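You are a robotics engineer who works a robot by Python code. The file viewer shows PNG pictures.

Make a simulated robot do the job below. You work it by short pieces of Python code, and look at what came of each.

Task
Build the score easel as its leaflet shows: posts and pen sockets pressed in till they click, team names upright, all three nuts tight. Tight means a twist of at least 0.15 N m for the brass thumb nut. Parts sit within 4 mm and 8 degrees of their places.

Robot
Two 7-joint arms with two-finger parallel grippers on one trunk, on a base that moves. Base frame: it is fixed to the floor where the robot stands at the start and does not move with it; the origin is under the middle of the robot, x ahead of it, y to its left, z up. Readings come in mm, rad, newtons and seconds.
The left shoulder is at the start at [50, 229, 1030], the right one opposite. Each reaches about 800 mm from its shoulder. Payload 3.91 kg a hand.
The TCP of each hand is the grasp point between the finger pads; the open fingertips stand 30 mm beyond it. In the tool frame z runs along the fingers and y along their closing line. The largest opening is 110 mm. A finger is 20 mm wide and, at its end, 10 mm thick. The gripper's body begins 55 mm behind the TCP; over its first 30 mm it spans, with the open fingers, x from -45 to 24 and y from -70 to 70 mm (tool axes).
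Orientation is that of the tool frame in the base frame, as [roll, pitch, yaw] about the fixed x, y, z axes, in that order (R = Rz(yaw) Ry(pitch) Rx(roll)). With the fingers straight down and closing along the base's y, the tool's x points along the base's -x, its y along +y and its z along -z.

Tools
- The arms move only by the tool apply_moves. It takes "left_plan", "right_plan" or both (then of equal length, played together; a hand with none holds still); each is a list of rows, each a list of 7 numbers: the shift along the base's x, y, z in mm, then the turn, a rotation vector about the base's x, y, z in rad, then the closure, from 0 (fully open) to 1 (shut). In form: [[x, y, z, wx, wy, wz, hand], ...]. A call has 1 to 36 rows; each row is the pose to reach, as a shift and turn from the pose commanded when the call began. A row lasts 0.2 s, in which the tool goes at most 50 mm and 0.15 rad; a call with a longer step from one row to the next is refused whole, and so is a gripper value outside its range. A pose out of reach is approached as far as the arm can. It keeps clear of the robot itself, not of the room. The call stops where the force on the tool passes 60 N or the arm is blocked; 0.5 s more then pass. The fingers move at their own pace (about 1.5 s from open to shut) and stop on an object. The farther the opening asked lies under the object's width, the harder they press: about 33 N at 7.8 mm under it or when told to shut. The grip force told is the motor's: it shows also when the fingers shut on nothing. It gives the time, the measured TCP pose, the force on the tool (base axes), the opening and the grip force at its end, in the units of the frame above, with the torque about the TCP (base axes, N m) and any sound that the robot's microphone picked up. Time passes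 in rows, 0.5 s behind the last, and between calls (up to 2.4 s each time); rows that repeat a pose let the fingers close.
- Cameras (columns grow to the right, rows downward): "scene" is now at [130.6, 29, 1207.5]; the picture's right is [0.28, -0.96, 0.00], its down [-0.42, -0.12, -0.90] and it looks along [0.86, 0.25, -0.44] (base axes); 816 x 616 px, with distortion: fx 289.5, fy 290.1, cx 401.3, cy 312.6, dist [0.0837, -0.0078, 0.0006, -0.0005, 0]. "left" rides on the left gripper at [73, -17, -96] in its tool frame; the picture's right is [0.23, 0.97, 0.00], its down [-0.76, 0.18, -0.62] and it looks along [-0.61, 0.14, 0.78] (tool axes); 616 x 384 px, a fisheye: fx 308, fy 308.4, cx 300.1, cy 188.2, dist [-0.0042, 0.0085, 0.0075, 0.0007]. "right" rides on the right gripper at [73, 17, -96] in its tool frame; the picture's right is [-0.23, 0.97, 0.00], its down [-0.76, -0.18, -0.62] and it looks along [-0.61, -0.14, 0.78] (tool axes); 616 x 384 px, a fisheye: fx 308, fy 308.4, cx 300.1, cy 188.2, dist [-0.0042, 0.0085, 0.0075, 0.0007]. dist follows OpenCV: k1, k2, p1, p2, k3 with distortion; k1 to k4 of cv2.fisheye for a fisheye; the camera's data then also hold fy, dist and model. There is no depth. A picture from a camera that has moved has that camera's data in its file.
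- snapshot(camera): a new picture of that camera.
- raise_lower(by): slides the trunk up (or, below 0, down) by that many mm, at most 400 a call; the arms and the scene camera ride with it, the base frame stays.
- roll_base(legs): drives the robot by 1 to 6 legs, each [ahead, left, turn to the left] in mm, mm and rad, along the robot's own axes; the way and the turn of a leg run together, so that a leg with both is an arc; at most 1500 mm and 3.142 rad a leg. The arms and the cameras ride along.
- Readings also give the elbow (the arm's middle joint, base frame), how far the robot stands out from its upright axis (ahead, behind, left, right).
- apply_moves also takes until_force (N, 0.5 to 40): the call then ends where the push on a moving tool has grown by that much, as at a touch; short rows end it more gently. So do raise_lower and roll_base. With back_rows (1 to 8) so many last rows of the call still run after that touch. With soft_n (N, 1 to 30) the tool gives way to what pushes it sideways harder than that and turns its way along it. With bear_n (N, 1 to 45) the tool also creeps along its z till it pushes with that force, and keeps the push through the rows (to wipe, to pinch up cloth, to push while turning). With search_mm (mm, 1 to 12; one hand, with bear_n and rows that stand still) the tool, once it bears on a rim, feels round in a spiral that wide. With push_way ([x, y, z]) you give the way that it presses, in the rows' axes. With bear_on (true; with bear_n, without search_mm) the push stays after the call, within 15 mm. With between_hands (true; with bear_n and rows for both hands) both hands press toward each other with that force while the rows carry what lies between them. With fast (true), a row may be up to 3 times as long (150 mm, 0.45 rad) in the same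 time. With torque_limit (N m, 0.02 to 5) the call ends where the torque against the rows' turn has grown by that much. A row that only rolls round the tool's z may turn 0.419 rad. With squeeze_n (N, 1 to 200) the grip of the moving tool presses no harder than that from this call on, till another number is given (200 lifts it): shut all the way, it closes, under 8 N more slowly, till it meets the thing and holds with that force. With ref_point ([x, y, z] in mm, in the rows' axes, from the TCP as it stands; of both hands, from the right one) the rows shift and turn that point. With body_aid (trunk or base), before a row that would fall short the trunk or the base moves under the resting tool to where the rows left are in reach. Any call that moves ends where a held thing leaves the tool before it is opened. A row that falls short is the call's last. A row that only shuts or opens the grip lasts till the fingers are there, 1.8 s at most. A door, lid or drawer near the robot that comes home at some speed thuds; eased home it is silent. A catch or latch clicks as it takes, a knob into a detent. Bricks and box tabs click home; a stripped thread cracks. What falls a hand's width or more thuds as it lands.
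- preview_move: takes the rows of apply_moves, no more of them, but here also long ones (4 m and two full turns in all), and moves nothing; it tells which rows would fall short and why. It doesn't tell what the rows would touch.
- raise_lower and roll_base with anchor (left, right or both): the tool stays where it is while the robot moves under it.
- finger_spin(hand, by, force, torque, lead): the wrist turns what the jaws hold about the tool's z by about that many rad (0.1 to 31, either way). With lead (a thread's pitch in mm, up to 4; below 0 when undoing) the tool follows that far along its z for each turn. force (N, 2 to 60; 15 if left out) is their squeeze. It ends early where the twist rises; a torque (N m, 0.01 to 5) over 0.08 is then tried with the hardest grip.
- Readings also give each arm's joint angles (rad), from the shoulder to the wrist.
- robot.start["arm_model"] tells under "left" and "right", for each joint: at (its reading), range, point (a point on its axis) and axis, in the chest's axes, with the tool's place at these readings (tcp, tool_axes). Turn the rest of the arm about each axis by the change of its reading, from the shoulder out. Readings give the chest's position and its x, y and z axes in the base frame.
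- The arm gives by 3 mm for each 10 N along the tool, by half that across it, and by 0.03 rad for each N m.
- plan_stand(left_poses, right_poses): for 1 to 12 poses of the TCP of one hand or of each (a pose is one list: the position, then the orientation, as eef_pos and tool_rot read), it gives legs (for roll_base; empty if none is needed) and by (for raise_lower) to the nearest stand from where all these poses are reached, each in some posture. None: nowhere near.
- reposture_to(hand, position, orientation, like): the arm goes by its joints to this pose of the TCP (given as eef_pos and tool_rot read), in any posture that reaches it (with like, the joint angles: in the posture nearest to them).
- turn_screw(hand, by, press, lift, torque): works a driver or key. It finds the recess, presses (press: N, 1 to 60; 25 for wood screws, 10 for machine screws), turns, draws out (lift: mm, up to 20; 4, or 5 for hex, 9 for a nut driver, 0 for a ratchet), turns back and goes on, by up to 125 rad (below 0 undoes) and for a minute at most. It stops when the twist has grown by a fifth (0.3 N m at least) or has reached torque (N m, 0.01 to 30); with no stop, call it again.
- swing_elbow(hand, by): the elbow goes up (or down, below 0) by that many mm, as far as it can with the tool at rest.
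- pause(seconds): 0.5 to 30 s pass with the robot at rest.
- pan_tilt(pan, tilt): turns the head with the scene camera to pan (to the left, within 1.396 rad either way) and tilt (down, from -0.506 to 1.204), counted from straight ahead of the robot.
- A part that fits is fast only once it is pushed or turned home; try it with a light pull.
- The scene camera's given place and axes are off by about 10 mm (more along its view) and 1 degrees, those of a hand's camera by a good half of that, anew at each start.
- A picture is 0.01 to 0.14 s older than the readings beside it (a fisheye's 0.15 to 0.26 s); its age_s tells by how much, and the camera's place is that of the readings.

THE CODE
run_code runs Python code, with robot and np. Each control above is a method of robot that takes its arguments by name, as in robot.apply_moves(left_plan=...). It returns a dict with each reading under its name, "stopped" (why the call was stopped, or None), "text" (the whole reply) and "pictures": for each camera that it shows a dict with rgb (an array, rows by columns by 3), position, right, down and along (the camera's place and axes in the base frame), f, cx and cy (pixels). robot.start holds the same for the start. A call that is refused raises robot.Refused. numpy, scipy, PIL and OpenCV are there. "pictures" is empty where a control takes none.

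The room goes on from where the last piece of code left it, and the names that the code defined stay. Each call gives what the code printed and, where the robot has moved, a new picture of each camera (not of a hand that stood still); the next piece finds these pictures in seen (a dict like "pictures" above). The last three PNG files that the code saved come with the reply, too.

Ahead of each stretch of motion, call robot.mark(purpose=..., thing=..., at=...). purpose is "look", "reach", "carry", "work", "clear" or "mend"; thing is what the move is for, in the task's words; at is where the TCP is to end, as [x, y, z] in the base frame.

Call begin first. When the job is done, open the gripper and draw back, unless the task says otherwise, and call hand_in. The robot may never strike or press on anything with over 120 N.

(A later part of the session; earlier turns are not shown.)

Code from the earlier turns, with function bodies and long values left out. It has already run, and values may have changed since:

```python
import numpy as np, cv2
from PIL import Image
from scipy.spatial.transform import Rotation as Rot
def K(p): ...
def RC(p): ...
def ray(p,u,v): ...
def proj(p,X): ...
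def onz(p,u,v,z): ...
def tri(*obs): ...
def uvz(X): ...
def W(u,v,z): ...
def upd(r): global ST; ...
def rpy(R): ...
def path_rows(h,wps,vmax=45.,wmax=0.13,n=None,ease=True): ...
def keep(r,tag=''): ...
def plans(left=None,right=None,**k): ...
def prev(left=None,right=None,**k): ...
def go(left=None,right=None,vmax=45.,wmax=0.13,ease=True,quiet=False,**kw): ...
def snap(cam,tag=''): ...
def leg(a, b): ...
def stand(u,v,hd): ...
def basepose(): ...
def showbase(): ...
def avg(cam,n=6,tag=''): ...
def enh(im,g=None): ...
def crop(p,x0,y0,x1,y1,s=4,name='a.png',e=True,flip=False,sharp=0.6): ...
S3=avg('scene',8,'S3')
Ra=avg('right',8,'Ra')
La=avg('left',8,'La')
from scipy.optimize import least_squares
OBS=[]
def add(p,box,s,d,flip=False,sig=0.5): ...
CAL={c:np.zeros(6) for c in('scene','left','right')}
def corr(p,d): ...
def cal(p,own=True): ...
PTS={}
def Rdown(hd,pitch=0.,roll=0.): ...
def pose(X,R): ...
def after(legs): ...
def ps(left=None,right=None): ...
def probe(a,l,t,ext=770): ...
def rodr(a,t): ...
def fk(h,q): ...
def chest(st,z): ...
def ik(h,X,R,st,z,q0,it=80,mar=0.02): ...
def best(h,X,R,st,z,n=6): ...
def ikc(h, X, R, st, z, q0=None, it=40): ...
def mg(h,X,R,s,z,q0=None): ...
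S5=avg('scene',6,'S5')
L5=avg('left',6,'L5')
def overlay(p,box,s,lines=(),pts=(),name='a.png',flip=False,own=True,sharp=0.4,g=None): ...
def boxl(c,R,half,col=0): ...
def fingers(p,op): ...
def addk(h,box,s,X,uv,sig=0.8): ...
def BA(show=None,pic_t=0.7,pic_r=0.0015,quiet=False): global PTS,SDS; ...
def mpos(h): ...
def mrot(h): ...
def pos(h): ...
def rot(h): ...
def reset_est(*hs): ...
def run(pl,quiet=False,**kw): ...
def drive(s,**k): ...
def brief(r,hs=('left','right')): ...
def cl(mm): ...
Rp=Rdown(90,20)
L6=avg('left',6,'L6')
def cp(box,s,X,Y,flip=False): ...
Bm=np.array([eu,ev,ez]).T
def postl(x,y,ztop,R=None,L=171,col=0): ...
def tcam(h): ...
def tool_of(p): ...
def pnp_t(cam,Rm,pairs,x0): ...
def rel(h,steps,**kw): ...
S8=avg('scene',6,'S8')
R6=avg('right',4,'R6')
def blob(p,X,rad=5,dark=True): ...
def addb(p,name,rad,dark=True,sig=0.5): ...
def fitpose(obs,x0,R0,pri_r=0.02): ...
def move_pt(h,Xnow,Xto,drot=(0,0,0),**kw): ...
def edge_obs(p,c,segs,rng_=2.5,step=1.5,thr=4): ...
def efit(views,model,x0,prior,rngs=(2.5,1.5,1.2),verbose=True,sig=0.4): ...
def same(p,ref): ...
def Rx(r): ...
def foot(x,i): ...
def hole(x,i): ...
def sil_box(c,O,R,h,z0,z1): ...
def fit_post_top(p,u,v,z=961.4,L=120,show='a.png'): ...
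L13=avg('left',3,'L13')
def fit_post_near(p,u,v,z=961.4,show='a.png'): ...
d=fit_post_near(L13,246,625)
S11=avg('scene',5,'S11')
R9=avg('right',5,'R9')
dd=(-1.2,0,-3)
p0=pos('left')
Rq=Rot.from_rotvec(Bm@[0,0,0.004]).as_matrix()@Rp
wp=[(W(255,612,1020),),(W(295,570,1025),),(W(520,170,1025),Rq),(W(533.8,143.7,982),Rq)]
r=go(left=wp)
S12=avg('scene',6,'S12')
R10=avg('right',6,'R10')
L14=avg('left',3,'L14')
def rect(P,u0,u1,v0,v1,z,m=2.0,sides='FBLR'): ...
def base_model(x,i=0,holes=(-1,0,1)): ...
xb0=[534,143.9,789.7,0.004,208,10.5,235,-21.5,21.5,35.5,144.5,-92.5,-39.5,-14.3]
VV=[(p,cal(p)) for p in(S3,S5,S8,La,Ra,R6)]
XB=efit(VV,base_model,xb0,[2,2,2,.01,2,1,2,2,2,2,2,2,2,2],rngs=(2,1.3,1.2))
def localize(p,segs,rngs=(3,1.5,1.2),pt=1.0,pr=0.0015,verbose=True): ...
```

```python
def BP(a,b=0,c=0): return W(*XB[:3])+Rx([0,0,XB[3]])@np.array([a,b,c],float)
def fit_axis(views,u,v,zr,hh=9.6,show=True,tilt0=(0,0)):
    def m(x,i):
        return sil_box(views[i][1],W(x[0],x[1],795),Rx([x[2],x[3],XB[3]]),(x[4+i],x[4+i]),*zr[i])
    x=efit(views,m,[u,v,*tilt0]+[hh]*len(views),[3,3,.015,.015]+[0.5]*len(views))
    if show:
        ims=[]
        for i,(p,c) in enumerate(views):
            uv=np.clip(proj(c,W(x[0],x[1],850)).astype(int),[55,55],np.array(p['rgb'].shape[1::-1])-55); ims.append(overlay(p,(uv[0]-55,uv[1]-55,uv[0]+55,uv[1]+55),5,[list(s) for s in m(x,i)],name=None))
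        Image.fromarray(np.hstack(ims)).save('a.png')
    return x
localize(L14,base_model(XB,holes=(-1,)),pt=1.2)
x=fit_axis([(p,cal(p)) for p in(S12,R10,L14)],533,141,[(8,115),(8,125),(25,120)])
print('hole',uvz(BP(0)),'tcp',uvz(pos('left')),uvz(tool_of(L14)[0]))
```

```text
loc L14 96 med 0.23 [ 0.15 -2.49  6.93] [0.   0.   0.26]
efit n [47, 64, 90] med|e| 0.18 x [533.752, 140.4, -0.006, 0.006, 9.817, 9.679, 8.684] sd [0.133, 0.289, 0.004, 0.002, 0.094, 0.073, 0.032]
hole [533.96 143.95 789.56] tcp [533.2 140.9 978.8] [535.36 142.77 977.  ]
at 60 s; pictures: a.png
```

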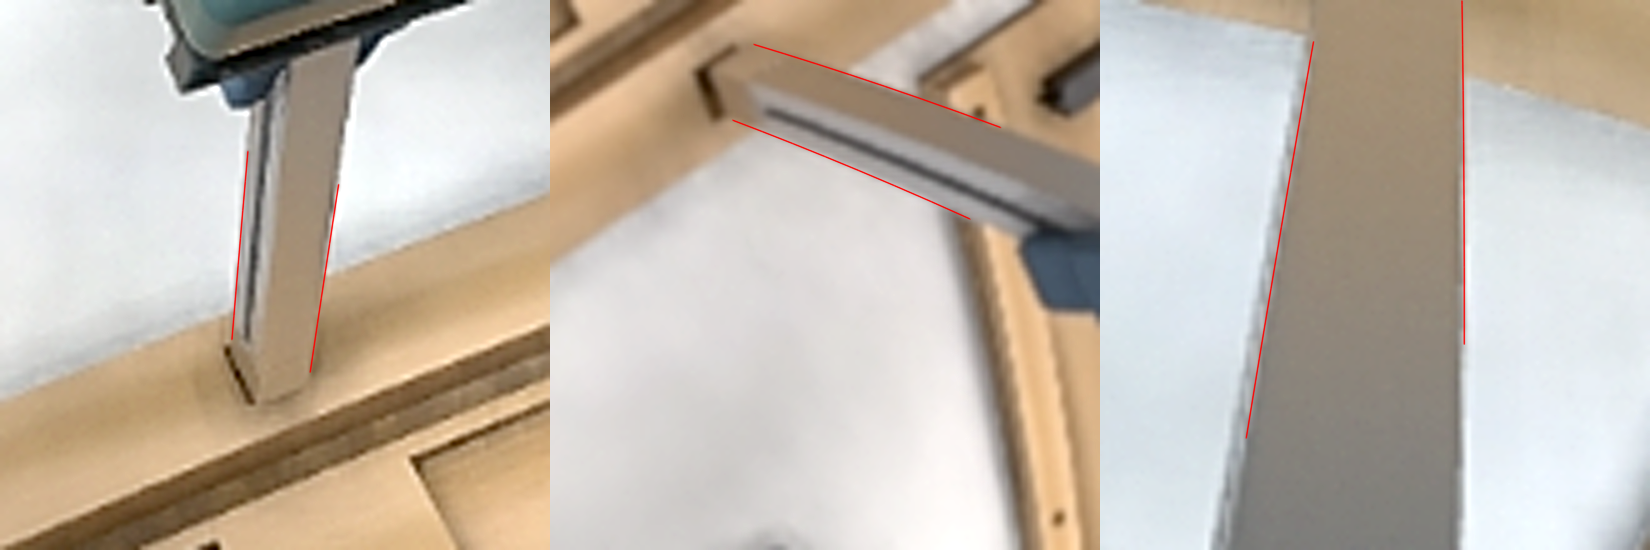

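```python
L14.pop('dd')
x=fit_axis([(p,cal(p)) for p in(S12,R10)],533.7,140.4,[(8,115),(8,125)],show=False)
d=uvz(BP(0))[:2]-x[:2]; print(d)
robot.mark(purpose="work", thing="grey post", at=list(W(534,144,951)))
r=rel('left',[((d[0],d[1],-2),)]+[((d[0],d[1],-z),) for z in np.arange(5,42,4)],until_force=12)
```

```text
efit n [48, 63] med|e| 0.09 x [533.287, 140.407, -0.005, 0.007, 9.848, 9.729] sd [0.224, 0.252, 0.003, 0.003, 0.076, 0.067]
[0.67 3.54]
t 63.0 stopped: stopped in row 11 (left hand): the force on the tool changed by as much as was asked; the commanded pose now lies on the row's line, as far along as the tool got
  left uvz [534.42 145.99 950.4 ] z [-0.001, 0.345, -0.939] y [-1.0, -0.001, 0.001] Fuvz [-2.51 -2.23  1.1 ] T [ 0.15 -0.05  0.06] open 20.0 gf 33.4 
    q [1.721, 0.145, -1.712, 1.915, 1.395, -1.623, 2.225] elbow [ 284.  239. 1175.] chest 1130.8
  >> left joints allow a turn about the tool's z of: [5.236, -0.873]
  >> heard: snap
  >> stopped in row 11 (left hand): the force on the tool changed by as much as was asked; the commanded pose now lies on the row's line, as far along as the tool got
at 63 s; pictures: scene, left
```

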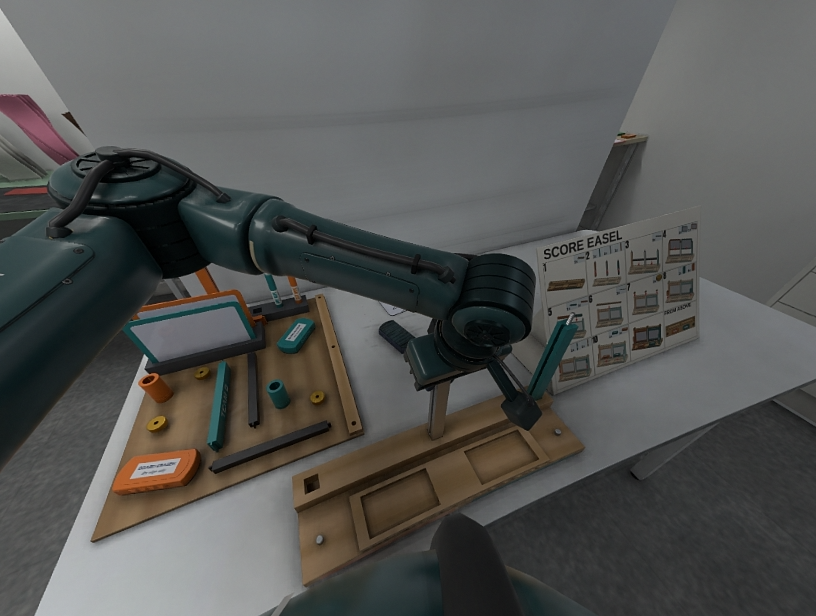

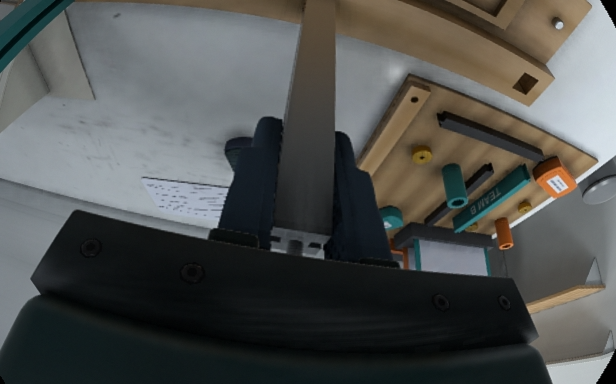

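```python
z0=mpos('left')[2]
r=rel('left',[((0,0,z),) for z in (1,2,3,4)],until_force=4)
if r['stopped'] and mpos('left')[2]-z0<2.5:
    robot.mark(purpose="clear", thing="grey post", at=list(pos('left')-100*Rp[:,2]))
    r=rel('left',[((0,0,0),None,cl(52))],quiet=True)
    Go=W(176.3,625,937)
    robot.mark(purpose="reach", thing="orange post", at=list(Go))
    r=go(left=[(pos('left')-100*Rp[:,2],Rp),(W(460,220,1062),),(Go-100*Rp[:,2],)])
    L15=avg('left',4,'L15'); S13=avg('scene',5,'S13')
    d=fit_post_top(L15,176.3,625)
```

```text
t 64.3 stopped: stopped in row 4 (left hand): the force on the tool changed by as much as was asked; the commanded pose now lies on the row's line, as far along as the tool got
  left uvz [534.5 145.7 950.4] z [-0.002, 0.346, -0.938] y [-1.0, -0.001, 0.001] Fuvz [-3.86  0.1   0.8 ] T [ 0.01 -0.05  0.  ] open 20.0 gf 33.1 
    q [1.721, 0.143, -1.71, 1.915, 1.393, -1.625, 2.227] elbow [ 284.  239. 1175.] chest 1131.0
  >> left joints allow a turn about the tool's z of: [5.236, -0.873]
  >> stopped in row 4 (left hand): the force on the tool changed by as much as was asked; the commanded pose now lies on the row's line, as far along as the tool got
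t 68.8 stopped: None
  left uvz [ 176.71  592.73 1031.3 ] z [0.003, 0.336, -0.942] y [-1.0, 0.001, -0.002] Fuvz [-0.71 -0.81  0.1 ] T [0.01 0.01 0.01] open 51.7 gf 0.1 
    q [1.735, 0.829, -1.602, 0.778, 1.45, -1.398, 0.408] elbow [  78.  248. 1166.] chest 1131.3
  >> left joints allow a turn about the tool's z of: [3.316, -2.618]
efit n [141] med|e| 0.16 x [172.479, 631.915, 960.741, 0.007, 0.004] sd [0.116, 0.483, 0.502, 0.006, 0.002]
top rel tcp [ -5.18  39.   -69.48]
at 69 s; pictures: scene, left, a.png
```

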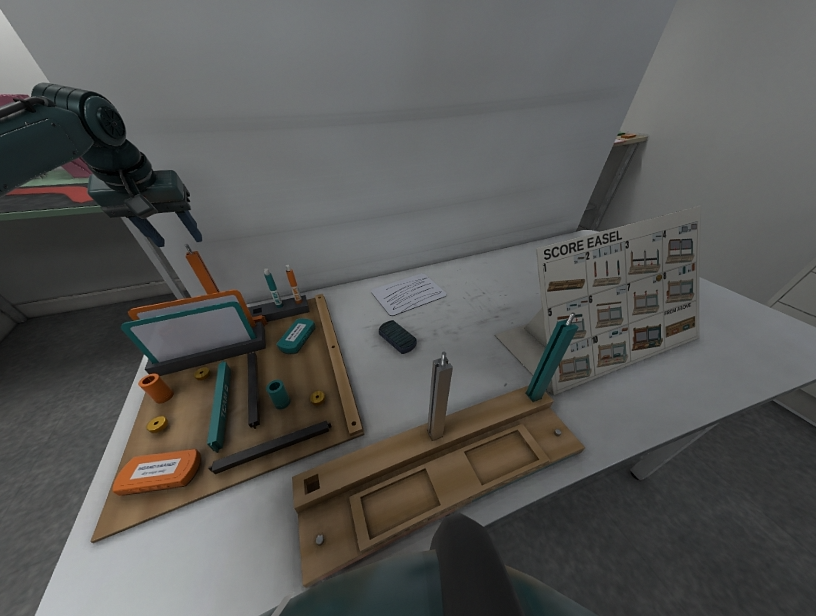

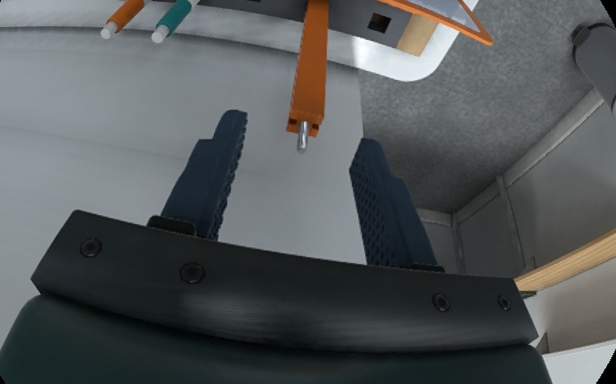

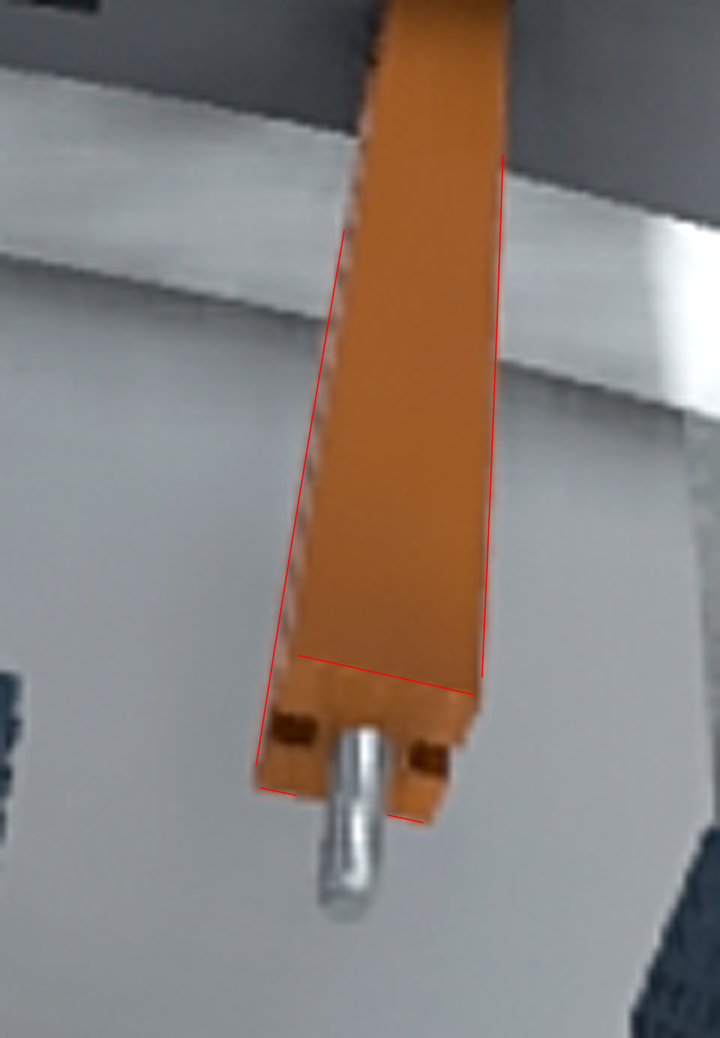

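```python
L16=avg('left',3,'L16'); print(L15['position'],L16['position'],seen['left']['position'],L16['age_s'],np.abs(L15['rgb'].astype(int)-L16['rgb']).mean())
d=fit_post_top(L16,174,628)
a=overlay(S11,(175,235,310,330),6,name=None); b=overlay(S13,(175,235,310,330),6,name=None)
Image.fromarray(np.hstack([a,b])).save('b.png')
overlay(L16,(80,0,500,160),3,pts=[PTS['tPen'],PTS['oPen'],PTS['oStud'],PTS['obL']],name='c.png')
```

```text
[ 819.6  275.1 1096.4] [ 819.6  275.1 1096.4] [ 819.6  275.1 1096.4] 0.214 3.7431358788780664
efit n [143] med|e| 0.16 x [172.494, 631.883, 960.781, 0.007, 0.004] sd [0.115, 0.474, 0.495, 0.006, 0.002]
top rel tcp [ -5.16  38.97 -69.44]
at 69 s; pictures: a.png, b.png, c.png
```

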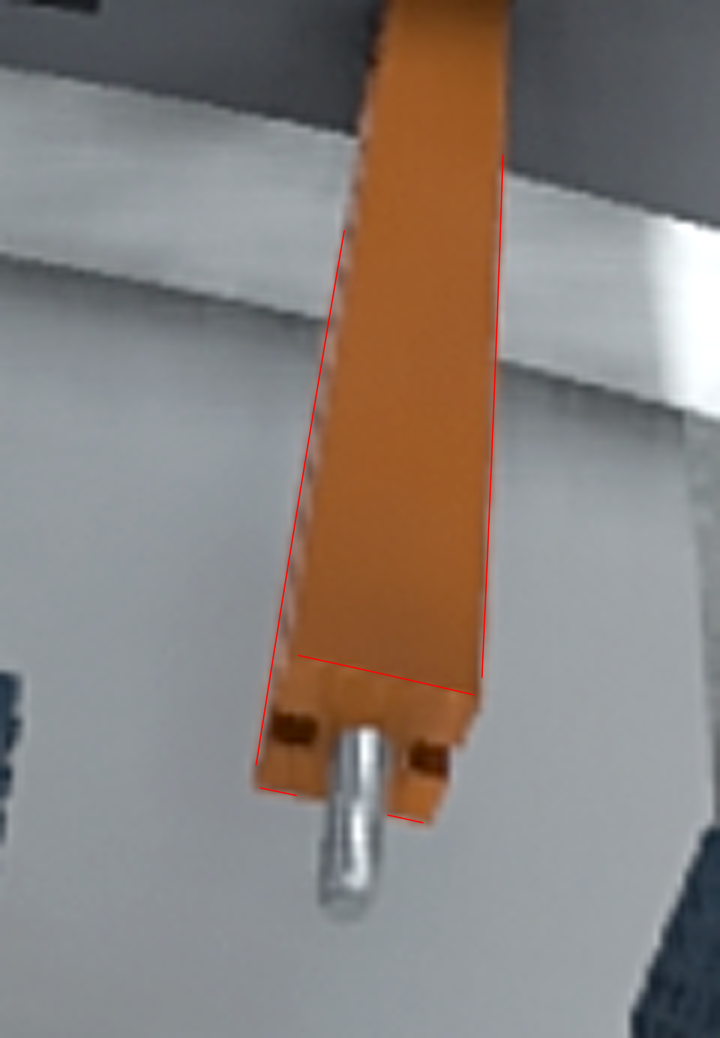

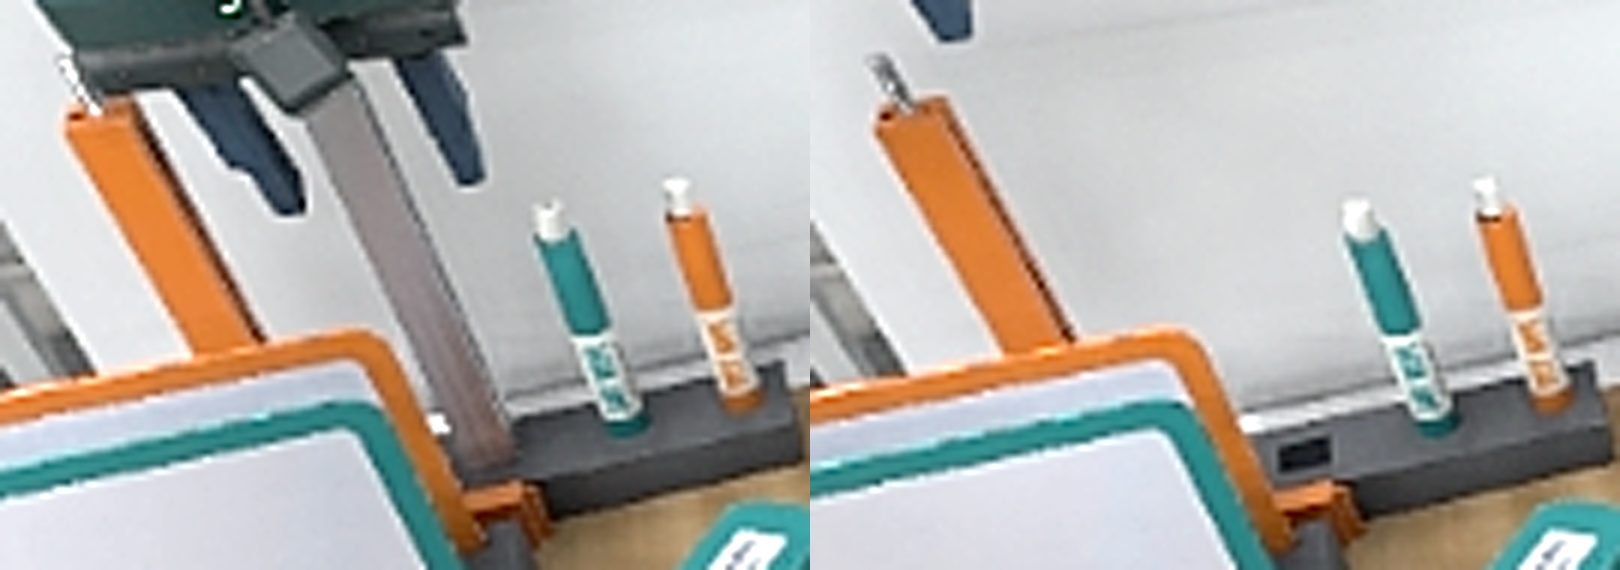

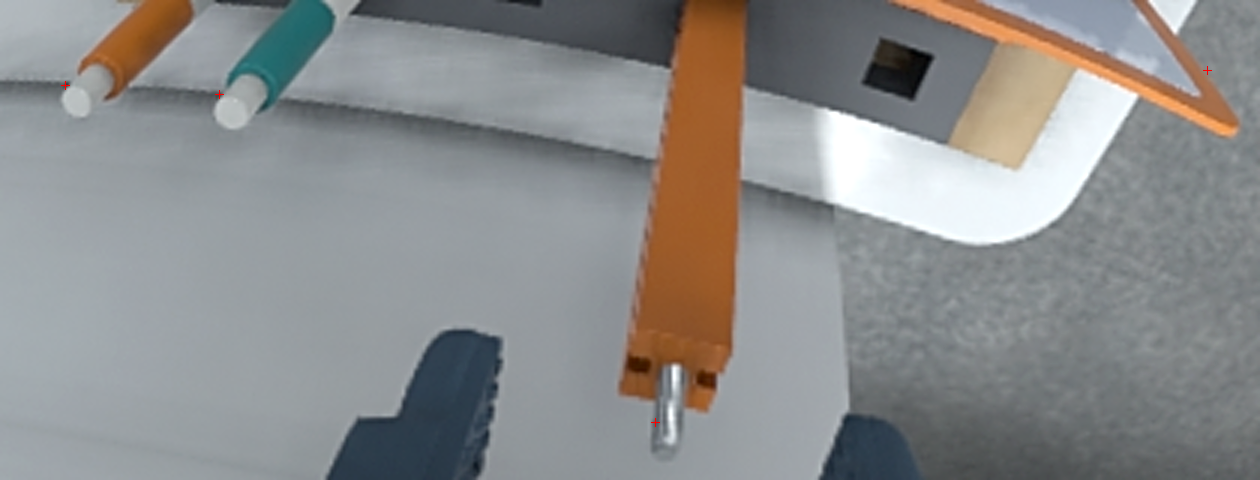

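```python
r=upd(robot.pause(seconds=0.5)); reset_est(); brief(r,['left'])
L16=avg('left',3,'L16'); d=fit_post_top(L16,174,628)
_plans=plans
def go(left=None,right=None,vmax=45.,wmax=0.13,ease=True,quiet=False,rest=2,**kw):
    pl=plans(left,right,vmax=vmax,wmax=wmax,ease=ease)
    for k in pl: pl[k]=pl[k]+[pl[k][-1]]*min(rest,36-len(pl[k]))
    return run(pl,quiet=quiet,**kw)
```

```text
t 69.3 stopped: None
  left uvz [ 177.23  592.35 1031.5 ] z [-0.001, 0.338, -0.941] y [-1.0, -0.003, 0.001] Fuvz [0.12 0.34 1.4 ] T [-0.02 -0.01 -0.01] open 51.7 gf 0.0 
    q [1.735, 0.831, -1.604, 0.787, 1.449, -1.396, 0.417] elbow [  77.  249. 1166.] chest 1131.3
efit n [140] med|e| 0.19 x [176.229, 625.145, 969.036, 0.029, 0.008] sd [0.163, 0.863, 1.018, 0.013, 0.002]
top rel tcp [ -1.7   33.44 -60.93]
at 69 s; pictures: scene, a.png
```

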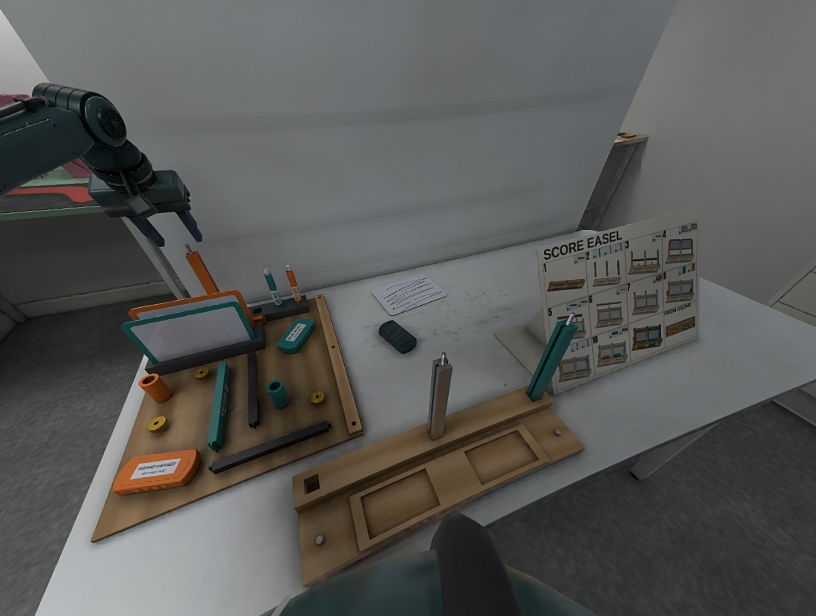

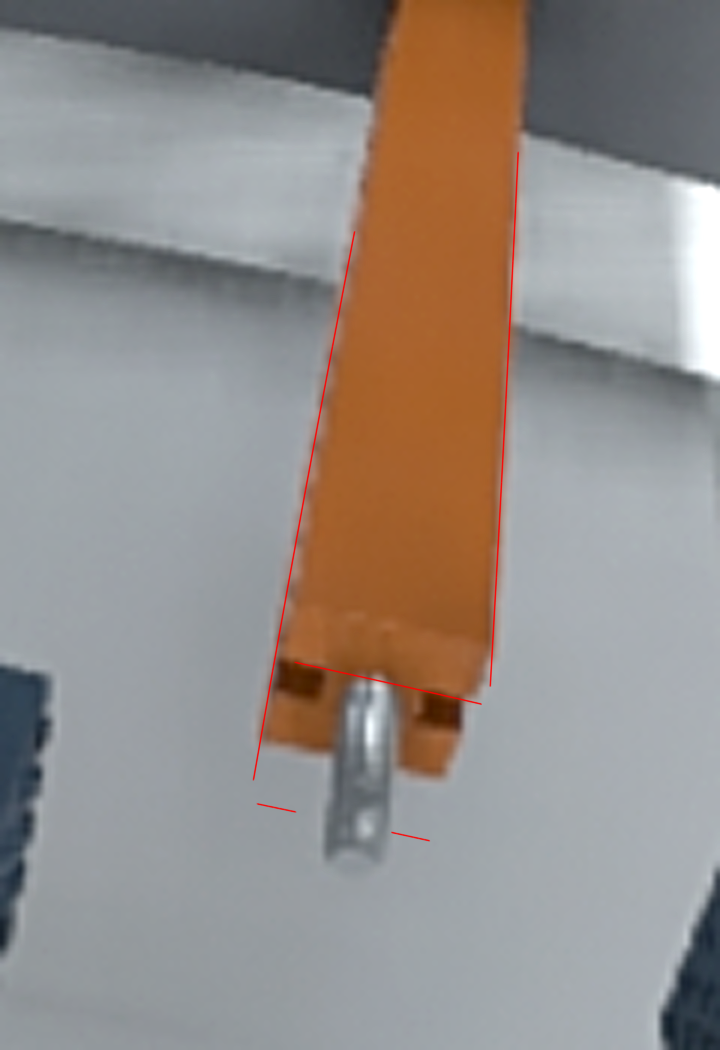

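```python
OBS[:]=[o for o in OBS if o[0] is not L6]
crop(L16,90,0,510,170,3,'b.png',sharp=0.3)
d=fit_post_top(L16,176.3,623.5)
```

```text
efit n [140] med|e| 0.17 x [176.11, 625.537, 960.002, 0.02, 0.007] sd [0.102, 0.464, 0.492, 0.006, 0.001]
top rel tcp [ -1.82  33.83 -69.97]
at 69 s; pictures: b.png, a.png
```

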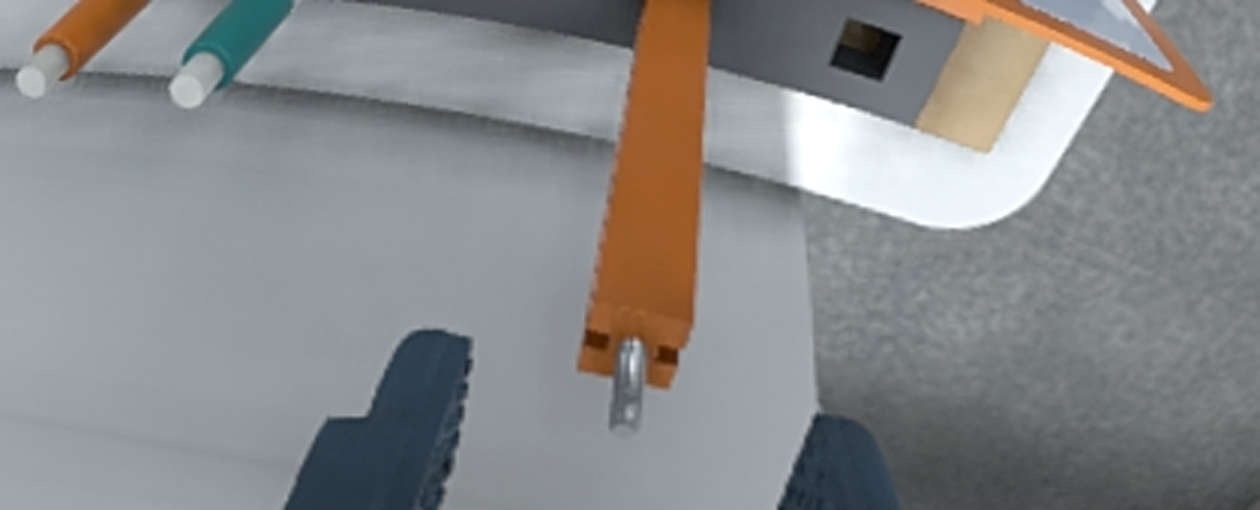

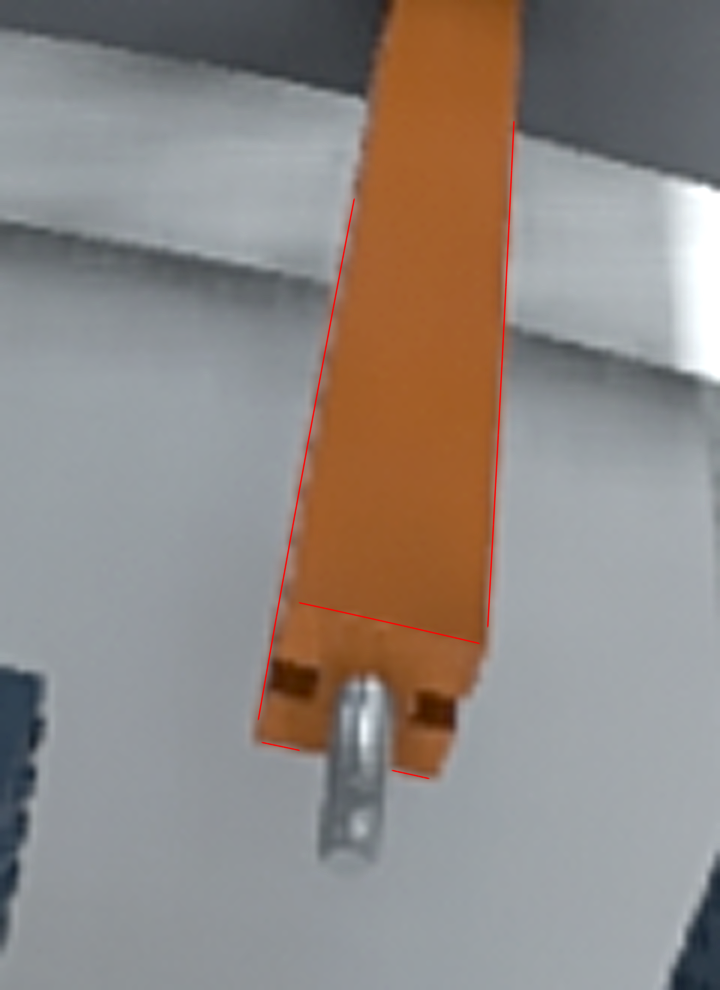

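```python
add(L16,(90,0,0,0),3,dict(oStud=(624,427),tPen=(186,91),oPen=(31,82),trayFL=(991,152),obL=(1174,71),oF=(642,313)))
BA(show=['hL','hM','hR','oStud','tPen','oPen','obL','trayFL'],quiet=True,pic_t=1.0)
XB=efit([(p,cal(p)) for p in(S3,S5,S8,La,Ra,R6)],base_model,XB,[2,2,2,.01,2,1,2,2,2,2,2,2,2,2],rngs=(1.5,1.2))
r=go(left=[(pos('left')+Bm@(d+[0,0,-23.5]),Rp)],vmax=35)
L17=avg('left',3,'L17'); d=fit_post_near(L17,176,625)
```

```text
scene [-4.25  3.99  3.24] [-0.41 -0.38  0.76] sd [1.24 1.53 1.15] [0.11 0.09 0.09]
left [-1.41  0.93  4.75] [-0.01  0.12 -0.24] sd [0.53 0.5  0.59] [0.16 0.16 0.11]
right [0.63 1.98 4.51] [-0.58 -0.08  0.71] sd [0.43 0.53 0.58] [0.19 0.13 0.12]
scene S8 rms 0.27 dd [ 0.23 -0.03 -0.12] [-0.01  0.01 -0.02] []
right R6 rms 0.22 dd [ 0.6   0.18 -0.59] [-0.01  0.07  0.02] []
left L16 rms 0.09 dd [ 0.29 -0.37 -0.39] [ 0.02 -0.   -0.02] []
hL [326.08 142.67 789.81] sd [0.86 0.95 1.27]
hM [533.61 143.26 789.89] sd [0.99 0.97 1.31]
hR [741.84 144.45 789.11] sd [0.96 1.01 1.38]
oPen [350.48 624.65 893.72] sd [0.96 1.14 1.25]
oStud [176.14 623.19 982.82] sd [0.78 1.31 1.25]
obL [ 61.77 552.79 887.05] sd [0.99 1.31 1.68]
tPen [300.21 623.73 894.88] sd [0.93 1.12 1.27]
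trayFL [ 30.55 658.97 754.93] sd [1.36 1.49 1.8 ]
efit n [808, 872, 681, 519, 314, 271] med|e| 0.11 x [533.843, 143.514, 789.403, 0.004, 207.813, 10.649, 235.312, -21.971, 22.016, 35.384, 144.616, -92.417, -39.244, -14.409] sd [0.033, 0.079, 0.08, 0.0, 0.079, 0.044, 2.018, 0.067, 0.07, 0.053, 0.053, 0.087, 0.092, 0.103]
t 70.4 stopped: None
  left uvz [175.93 626.17 938.3 ] z [0.003, 0.34, -0.94] y [-1.0, -0.001, -0.003] Fuvz [-0.53  0.06 -0.3 ] T [-0.   -0.03  0.02] open 51.7 gf 0.1 
    q [1.534, 0.639, -1.536, 0.38, 1.478, -1.208, 0.215] elbow [ 136.  263. 1122.] chest 1131.3
  >> left joints allow a turn about the tool's z of: [3.142, -2.793]
efit n [288] med|e| 0.15 x [175.977, 625.125, 962.164, 0.003, 0.003] sd [0.049, 0.202, 0.124, 0.003, 0.001]
top rel tcp [-1.02 -0.48 25.31]
at 70 s; pictures: scene, left, a.png
```

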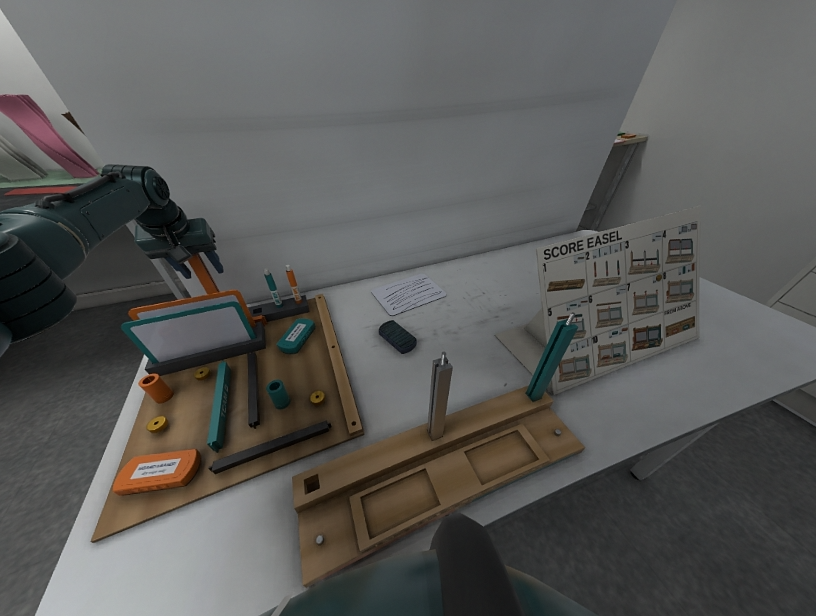

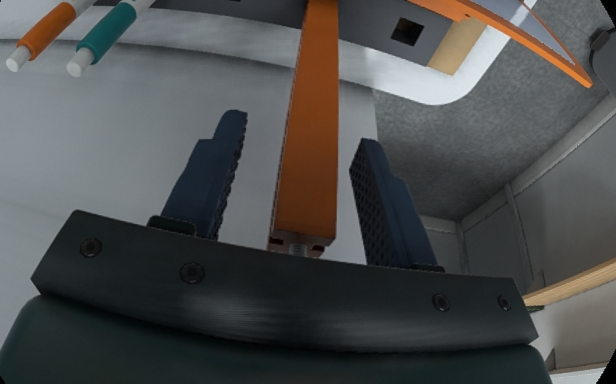

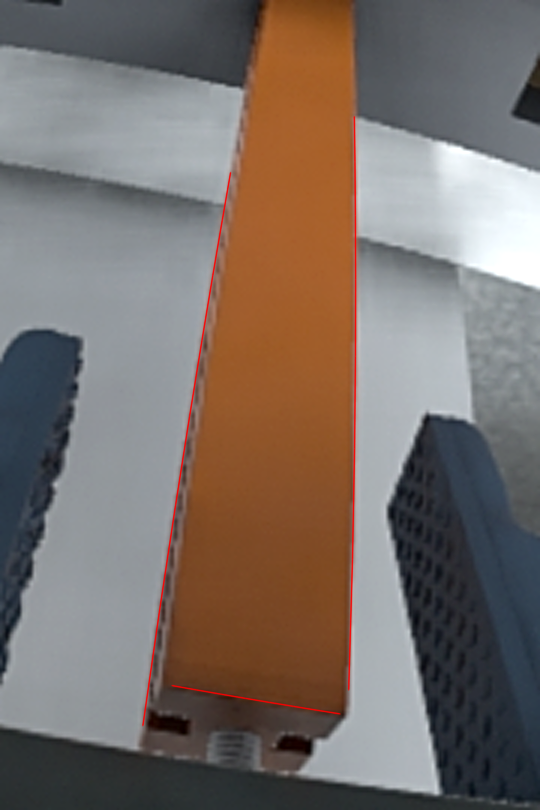

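```python
dd=(-0.7,0,0)
r=rel('left',[(dd,None,1.0)])
robot.mark(purpose="carry", thing="orange post", at=list(W(326,142.7,951)))
p0=pos('left')
r=go(left=[(p0+[0,0,42],)],vmax=16,rest=0)
assert abs(r['left_ft_force'][2])<5 and r['left_opening']>18
wp=[(W(190,612,1022),),(W(268,598,1025),),(W(298,560,1025),),(W(326,286,1020),Rq)]
r=go(left=wp,rest=0)
r=drive((358,-335,64))
r=go(left=[(W(326.2,144,981),Rq)],vmax=25)
r=upd(robot.pan_tilt(pan=0.35,tilt=0.7))
S14=avg('scene',6,'S14'); R11=avg('right',6,'R11'); L18=avg('left',4,'L18')
```

```text
t 71.3 stopped: None
  left uvz [174.56 625.49 938.2 ] z [0.002, 0.341, -0.94] y [-1.0, 0.001, -0.001] Fuvz [ 0.04 -0.92  0.4 ] T [-0.01  0.02 -0.03] open 20.1 gf 32.7 
    q [1.534, 0.637, -1.534, 0.375, 1.478, -1.208, 0.211] elbow [ 136.  263. 1122.] chest 1131.3
  >> left joints allow a turn about the tool's z of: [3.142, -2.793]
t 72.3 stopped: None
  left uvz [175.38 625.92 978.9 ] z [-0.0, 0.341, -0.94] y [-1.0, 0.0, 0.001] Fuvz [ 0.61  0.06 -1.8 ] T [0. 0. 0.] open 20.1 gf 32.8 
    q [1.609, 0.646, -1.524, 0.391, 1.449, -1.285, 0.213] elbow [ 135.  262. 1143.] chest 1131.3
  >> left joints allow a turn about the tool's z of: [3.142, -2.793]
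t 75.2 stopped: None
  left uvz [ 325.83  285.04 1018.1 ] z [-0.001, 0.342, -0.94] y [-1.0, -0.003, -0.001] Fuvz [ 0.   0.  -1.8] T [-0.   -0.03 -0.03] open 20.1 gf 32.7 
    q [1.826, 1.007, -1.63, 2.201, 1.424, -1.641, 1.634] elbow [  24.  226. 1179.] chest 1133.7
  >> left joints allow a turn about the tool's z of: [4.538, -1.396]
t 76.8 stopped: None
base (758.8, -563.2, 0.859) uv [ 352.1  -333.43] hd 64.2170746017377 chest [761.6, -563.3, 1135.4] out [442.0, 295.0, 540.0, 585.0]
t 77.9 stopped: None
  left uvz [323.78 144.32 982.6 ] z [-0.001, 0.341, -0.94] y [-1.0, -0.006, -0.001] Fuvz [ 0.01  0.73 -0.8 ] T [0.02 0.01 0.03] open 20.1 gf 33.1 
    q [1.744, 1.004, -1.672, 2.208, 1.323, -1.58, 1.66] elbow [  26.   83. 1165.] chest 1135.4
  >> left joints allow a turn about the tool's z of: [4.712, -1.396]
at 79 s; pictures: scene, right, left
```

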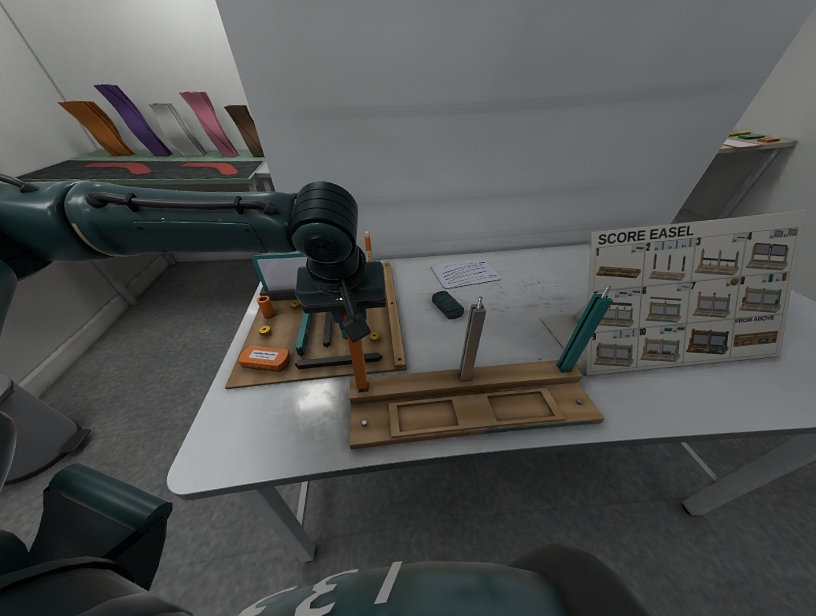

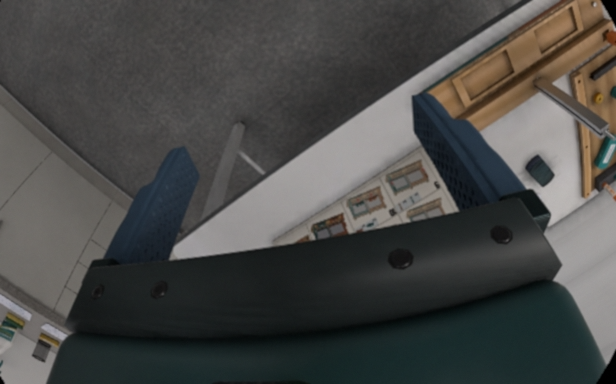

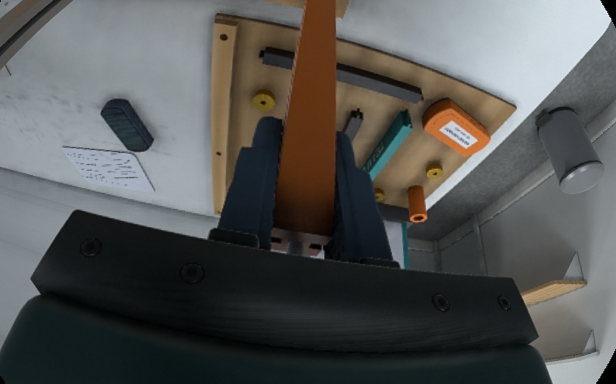

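```python
localize(S14,base_model(XB,holes=())); localize(R11,base_model(XB,holes=()))
def loc_pts(p,d,pt=1.0,pr=0.0015):
    pri=np.r_[[pt]*3,[pr]*3]; X=np.array([PTS[n] for n in d]); uv=np.array(list(d.values()))
    s=least_squares(lambda y:np.r_[((proj(corr(p,CAL[p['cam']]+y),X)-uv)/0.4).ravel(),y/pri],np.zeros(6),loss='soft_l1',x_scale=pri); p['dd']=s.x
    print('locp',s.x[:3],np.degrees(s.x[3:]),dict(zip(d,np.round(s.fun[:-6].reshape(-1,2)*0.4,1).tolist()))); return cal(p)
def true_tool(p):
    c=cal(p); t=tcam(p['cam']); R=RC(c)@RC(t).T; return c['position']-R@t['position'],R
loc_pts(L18,{n:blob(L18,PTS[n],rd) for n,rd in(('barN',5),('barM',4),('nutA',4),('nutC',3),('oSock',4))})
t,R=true_tool(L18); print('tool',uvz(t),Bm.T@R[:,2],Bm.T@R[:,1])
t7,R7_=tool_of(L17); footT=R7_.T@(W(175.98,625.1,962.2-204)-t7); footT[1]=0
print('foot by hand',uvz(t+R@footT),'hole',uvz(BP(-XB[4])))
x=fit_axis([(S14,cal(S14))],324,143,[(10,95)],show=False)
overlay(S14,(335,355,395,410),14,boxl(t+R@footT+[0,0,20],Bm,[10,10,20])+[(list(s),1) for s in base_model(XB)[:4]],name='a.png')
overlay(R11,(556,0,616,60),12,boxl(t+R@footT+[0,0,20],Bm,[10,10,20])+[(list(s),1) for s in base_model(XB)[:4]],name='b.png')
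```

```text
loc S14 490 med 0.11 [ 0.11  0.2  -0.21] [-0.02  0.02  0.08]
loc R11 392 med 0.10 [ 0.02 -0.16 -0.79] [ 0.17  0.01 -0.04]
locp [-0.01 -0.83 -0.92] [ 0.02  0.03 -0.03] {'barN': [-0.3, -0.2], 'barM': [0.4, 0.4], 'nutA': [0.0, -0.3], 'nutC': [-0.2, -0.5], 'oSock': [0.2, 0.6]}
tool [325.5  143.77 981.13] [-0.    0.34 -0.94] [-1.   -0.01  0.  ]
foot by hand [325.37 143.57 802.48] hole [326.03 142.72 789.4 ]
efit n [38] med|e| 0.16 x [324.282, 143.245, 0.001, -0.002, 9.314] sd [0.559, 2.987, 0.015, 0.006, 0.19]
at 79 s; pictures: a.png, b.png
```

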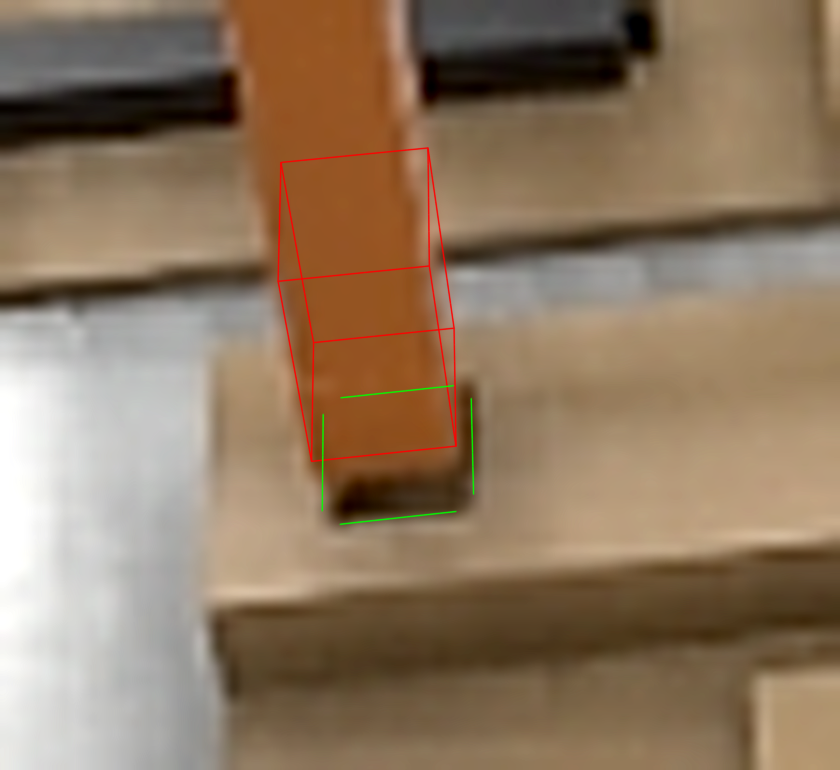

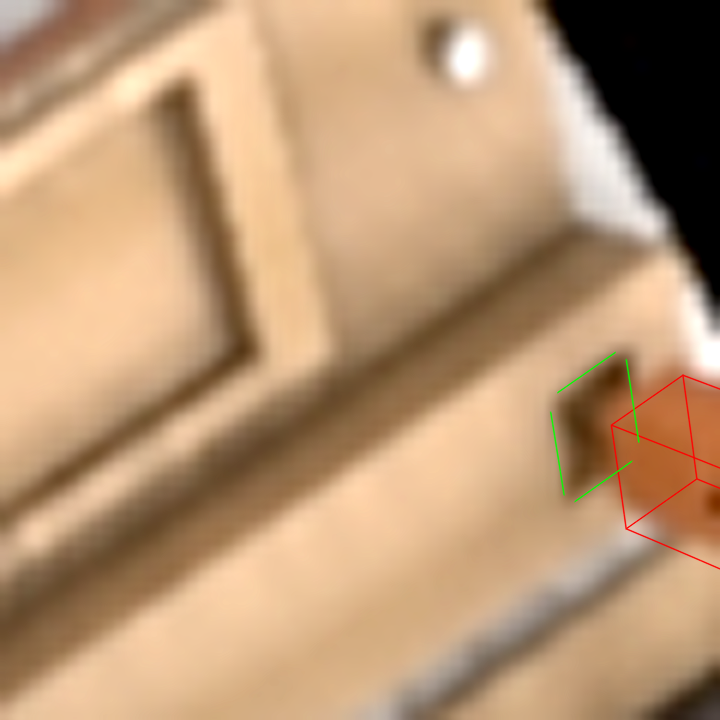

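```python
robot.mark(purpose="work", thing="orange post", at=list(W(326,143,951)))
d=(1.2,-0.1)
r=rel('left',[((d[0],d[1],-z),) for z in np.arange(4,46,4)],until_force=12)
```

```text
t 81.6 stopped: stopped in row 10 (left hand): the force on the tool changed by as much as was asked; the commanded pose now lies on the row's line, as far along as the tool got
  left uvz [326.68 143.54 950.5 ] z [-0.007, 0.346, -0.938] y [-1.0, -0.007, 0.004] Fuvz [-3.22 -0.35 -0.4 ] T [ 0.11  0.21 -0.05] open 20.1 gf 32.7 
    q [1.67, 0.99, -1.707, 2.204, 1.234, -1.539, 1.688] elbow [  27.   84. 1153.] chest 1135.3
  >> left joints allow a turn about the tool's z of: [4.712, -1.396]
  >> heard: snap
  >> stopped in row 10 (left hand): the force on the tool changed by as much as was asked; the commanded pose now lies on the row's line, as far along as the tool got
at 82 s; pictures: scene, left
```

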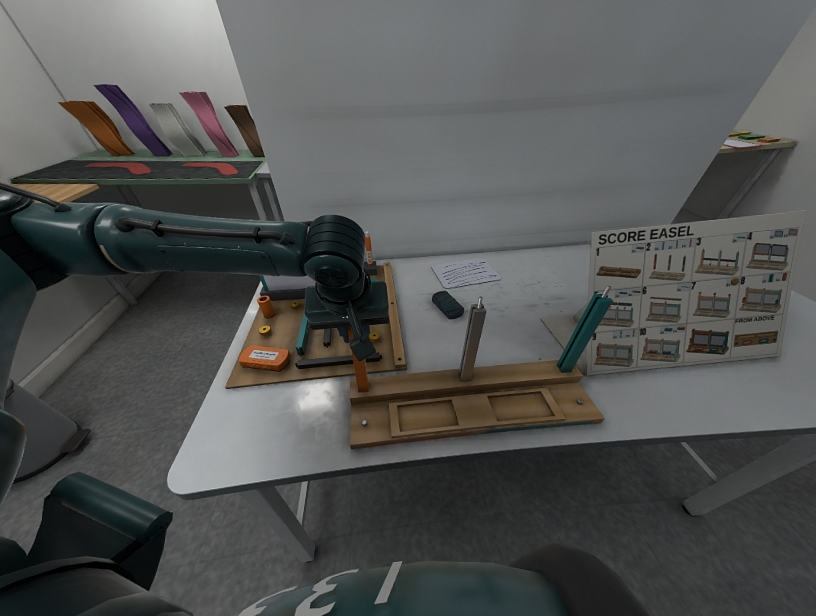

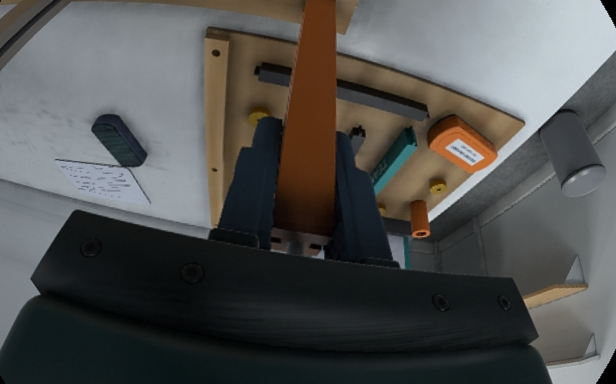

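```python
z0=mpos('left')[2]
r=rel('left',[((0,0,z),) for z in (1,2,3,4)],until_force=4); print(mpos('left')[2]-z0)
localize(S11,base_model(XB)); localize(S13,base_model(XB,holes=(-1,)))
def box_edges(c,O,R,h,m=1.5,inner=True,skip_bottom=False):
    """visible edges of a box (silhouette, and inner ones if asked)"""
    l=R.T@(c['position']-O); h=np.array(h,float); out=[]
    for ax in range(3):
        a,b=[i for i in range(3) if i!=ax]
        for sa in(-1,1):
            for sb in(-1,1):
                va=sa*l[a]>h[a]; vb=sb*l[b]>h[b]
                if (va!=vb) or (inner and va and vb):
                    P=np.zeros(3); P[a]=sa*h[a]; P[b]=sb*h[b]
                    if skip_bottom and ax!=2 and P[2]<0: continue
                    if h[ax]<=m+0.5: continue
                    A=P.copy(); B=P.copy(); A[ax]=-h[ax]+m; B[ax]=h[ax]-m; out.append((ax,(sa,sb),O+R@A,O+R@B))
    return out
class BoxModel:
    """keeps the edge set fixed from the first guess"""
    def __init__(s,views,x0,posef,axes=(0,1,2),inner=True,skip_bottom=False,m=1.5):
        s.posef=posef; s.m=m; O,R,h=posef(np.array(x0,float))
        s.keys=[[(e[0],e[1]) for e in box_edges(c,O,R,h,m,inner,skip_bottom) if e[0] in axes] for p,c in views]
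    def __call__(s,x,i):
        O,R,h=s.posef(x); out=[]
        for ax,(sa,sb) in s.keys[i]:
            a,b=[j for j in range(3) if j!=ax]; P=np.zeros(3); P[a]=sa*h[a]; P[b]=sb*h[b]; A=P.copy(); B=P.copy(); A[ax]=-h[ax]+s.m; B[ax]=h[ax]-s.m; out.append((O+R@A,O+R@B))
        return out
def sheet(views,model,x,name='a.png',pad=14,W_=1500,extra=()):
    ims=[]
    for i,(p,c) in enumerate(views):
        S=[list(s) for s in model(x,i)]; uv=np.atleast_2d(proj(c,np.array(S).reshape(-1,3))); H,Wd=p['rgb'].shape[:2]
        x0,y0=np.maximum(uv.min(0)-pad,0).astype(int); x1,y1=np.minimum(uv.max(0)+pad,[Wd,H]).astype(int)
        s=max(2,min(10,int(730/max(x1-x0,y1-y0)))); im=overlay(p,(x0,y0,x1,y1),s,S+list(extra),name=None,sharp=0.3)
        o=np.zeros((740,740,3),np.uint8); im=im[:740,:740]; o[:im.shape[0],:im.shape[1]]=im; ims.append(o)
    if len(ims)%2 and len(ims)>1: ims.append(np.zeros_like(ims[0]))
    Image.fromarray(np.vstack([np.hstack(ims[k:k+2]) for k in range(0,len(ims),2)])).save(name)
cL=cal(La); c5=cal(L5)
for n,c,q in [('r1L',cL,cp((0,0,420,270),3,341,252,True)),('r1R',cL,cp((0,0,420,270),3,720,310,True)),('r2far',c5,cp((110,0,430,280),4,606,606,True)),('r2near',c5,cp((110,0,430,280),4,745,1045,True))]: print(n,uvz(onz(c,*q,770)))
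for n,c,q in [('Bfar',c5,cp((110,0,430,280),4,492,660,True)),('Bnear',cal(S5),cp((270,185),5,402,884))]: print(n,uvz(onz(c,*q,785)))
```

```text
t 82.7 stopped: stopped in row 3 (left hand): the force on the tool changed by as much as was asked; the commanded pose now lies on the row's line, as far along as the tool got
  left uvz [326.18 144.65 950.5 ] z [-0.004, 0.342, -0.94] y [-1.0, -0.007, 0.001] Fuvz [-3.6  -0.86 -0.6 ] T [ 0.01  0.08 -0.03] open 20.1 gf 33.0 
    q [1.669, 0.995, -1.703, 2.204, 1.236, -1.536, 1.682] elbow [  29.   88. 1152.] chest 1135.4
  >> left joints allow a turn about the tool's z of: [4.712, -1.396]
  >> stopped in row 3 (left hand): the force on the tool changed by as much as was asked; the commanded pose now lies on the row's line, as far along as the tool got
0.0
loc S11 686 med 0.06 [0.01 0.19 0.14] [-0.01  0.09  0.1 ]
loc S13 639 med 0.05 [ 0.01  0.23 -0.08] [-0.02  0.07  0.1 ]
r1L [177.26 246.39 770.  ]
r1R [362.24 247.86 770.  ]
r2far [229.36 480.32 770.  ]
r2near [234.17 296.37 770.  ]
Bfar [178.16 459.66 785.  ]
Bnear [179.49 276.04 785.  ]
at 83 s; pictures: scene
```

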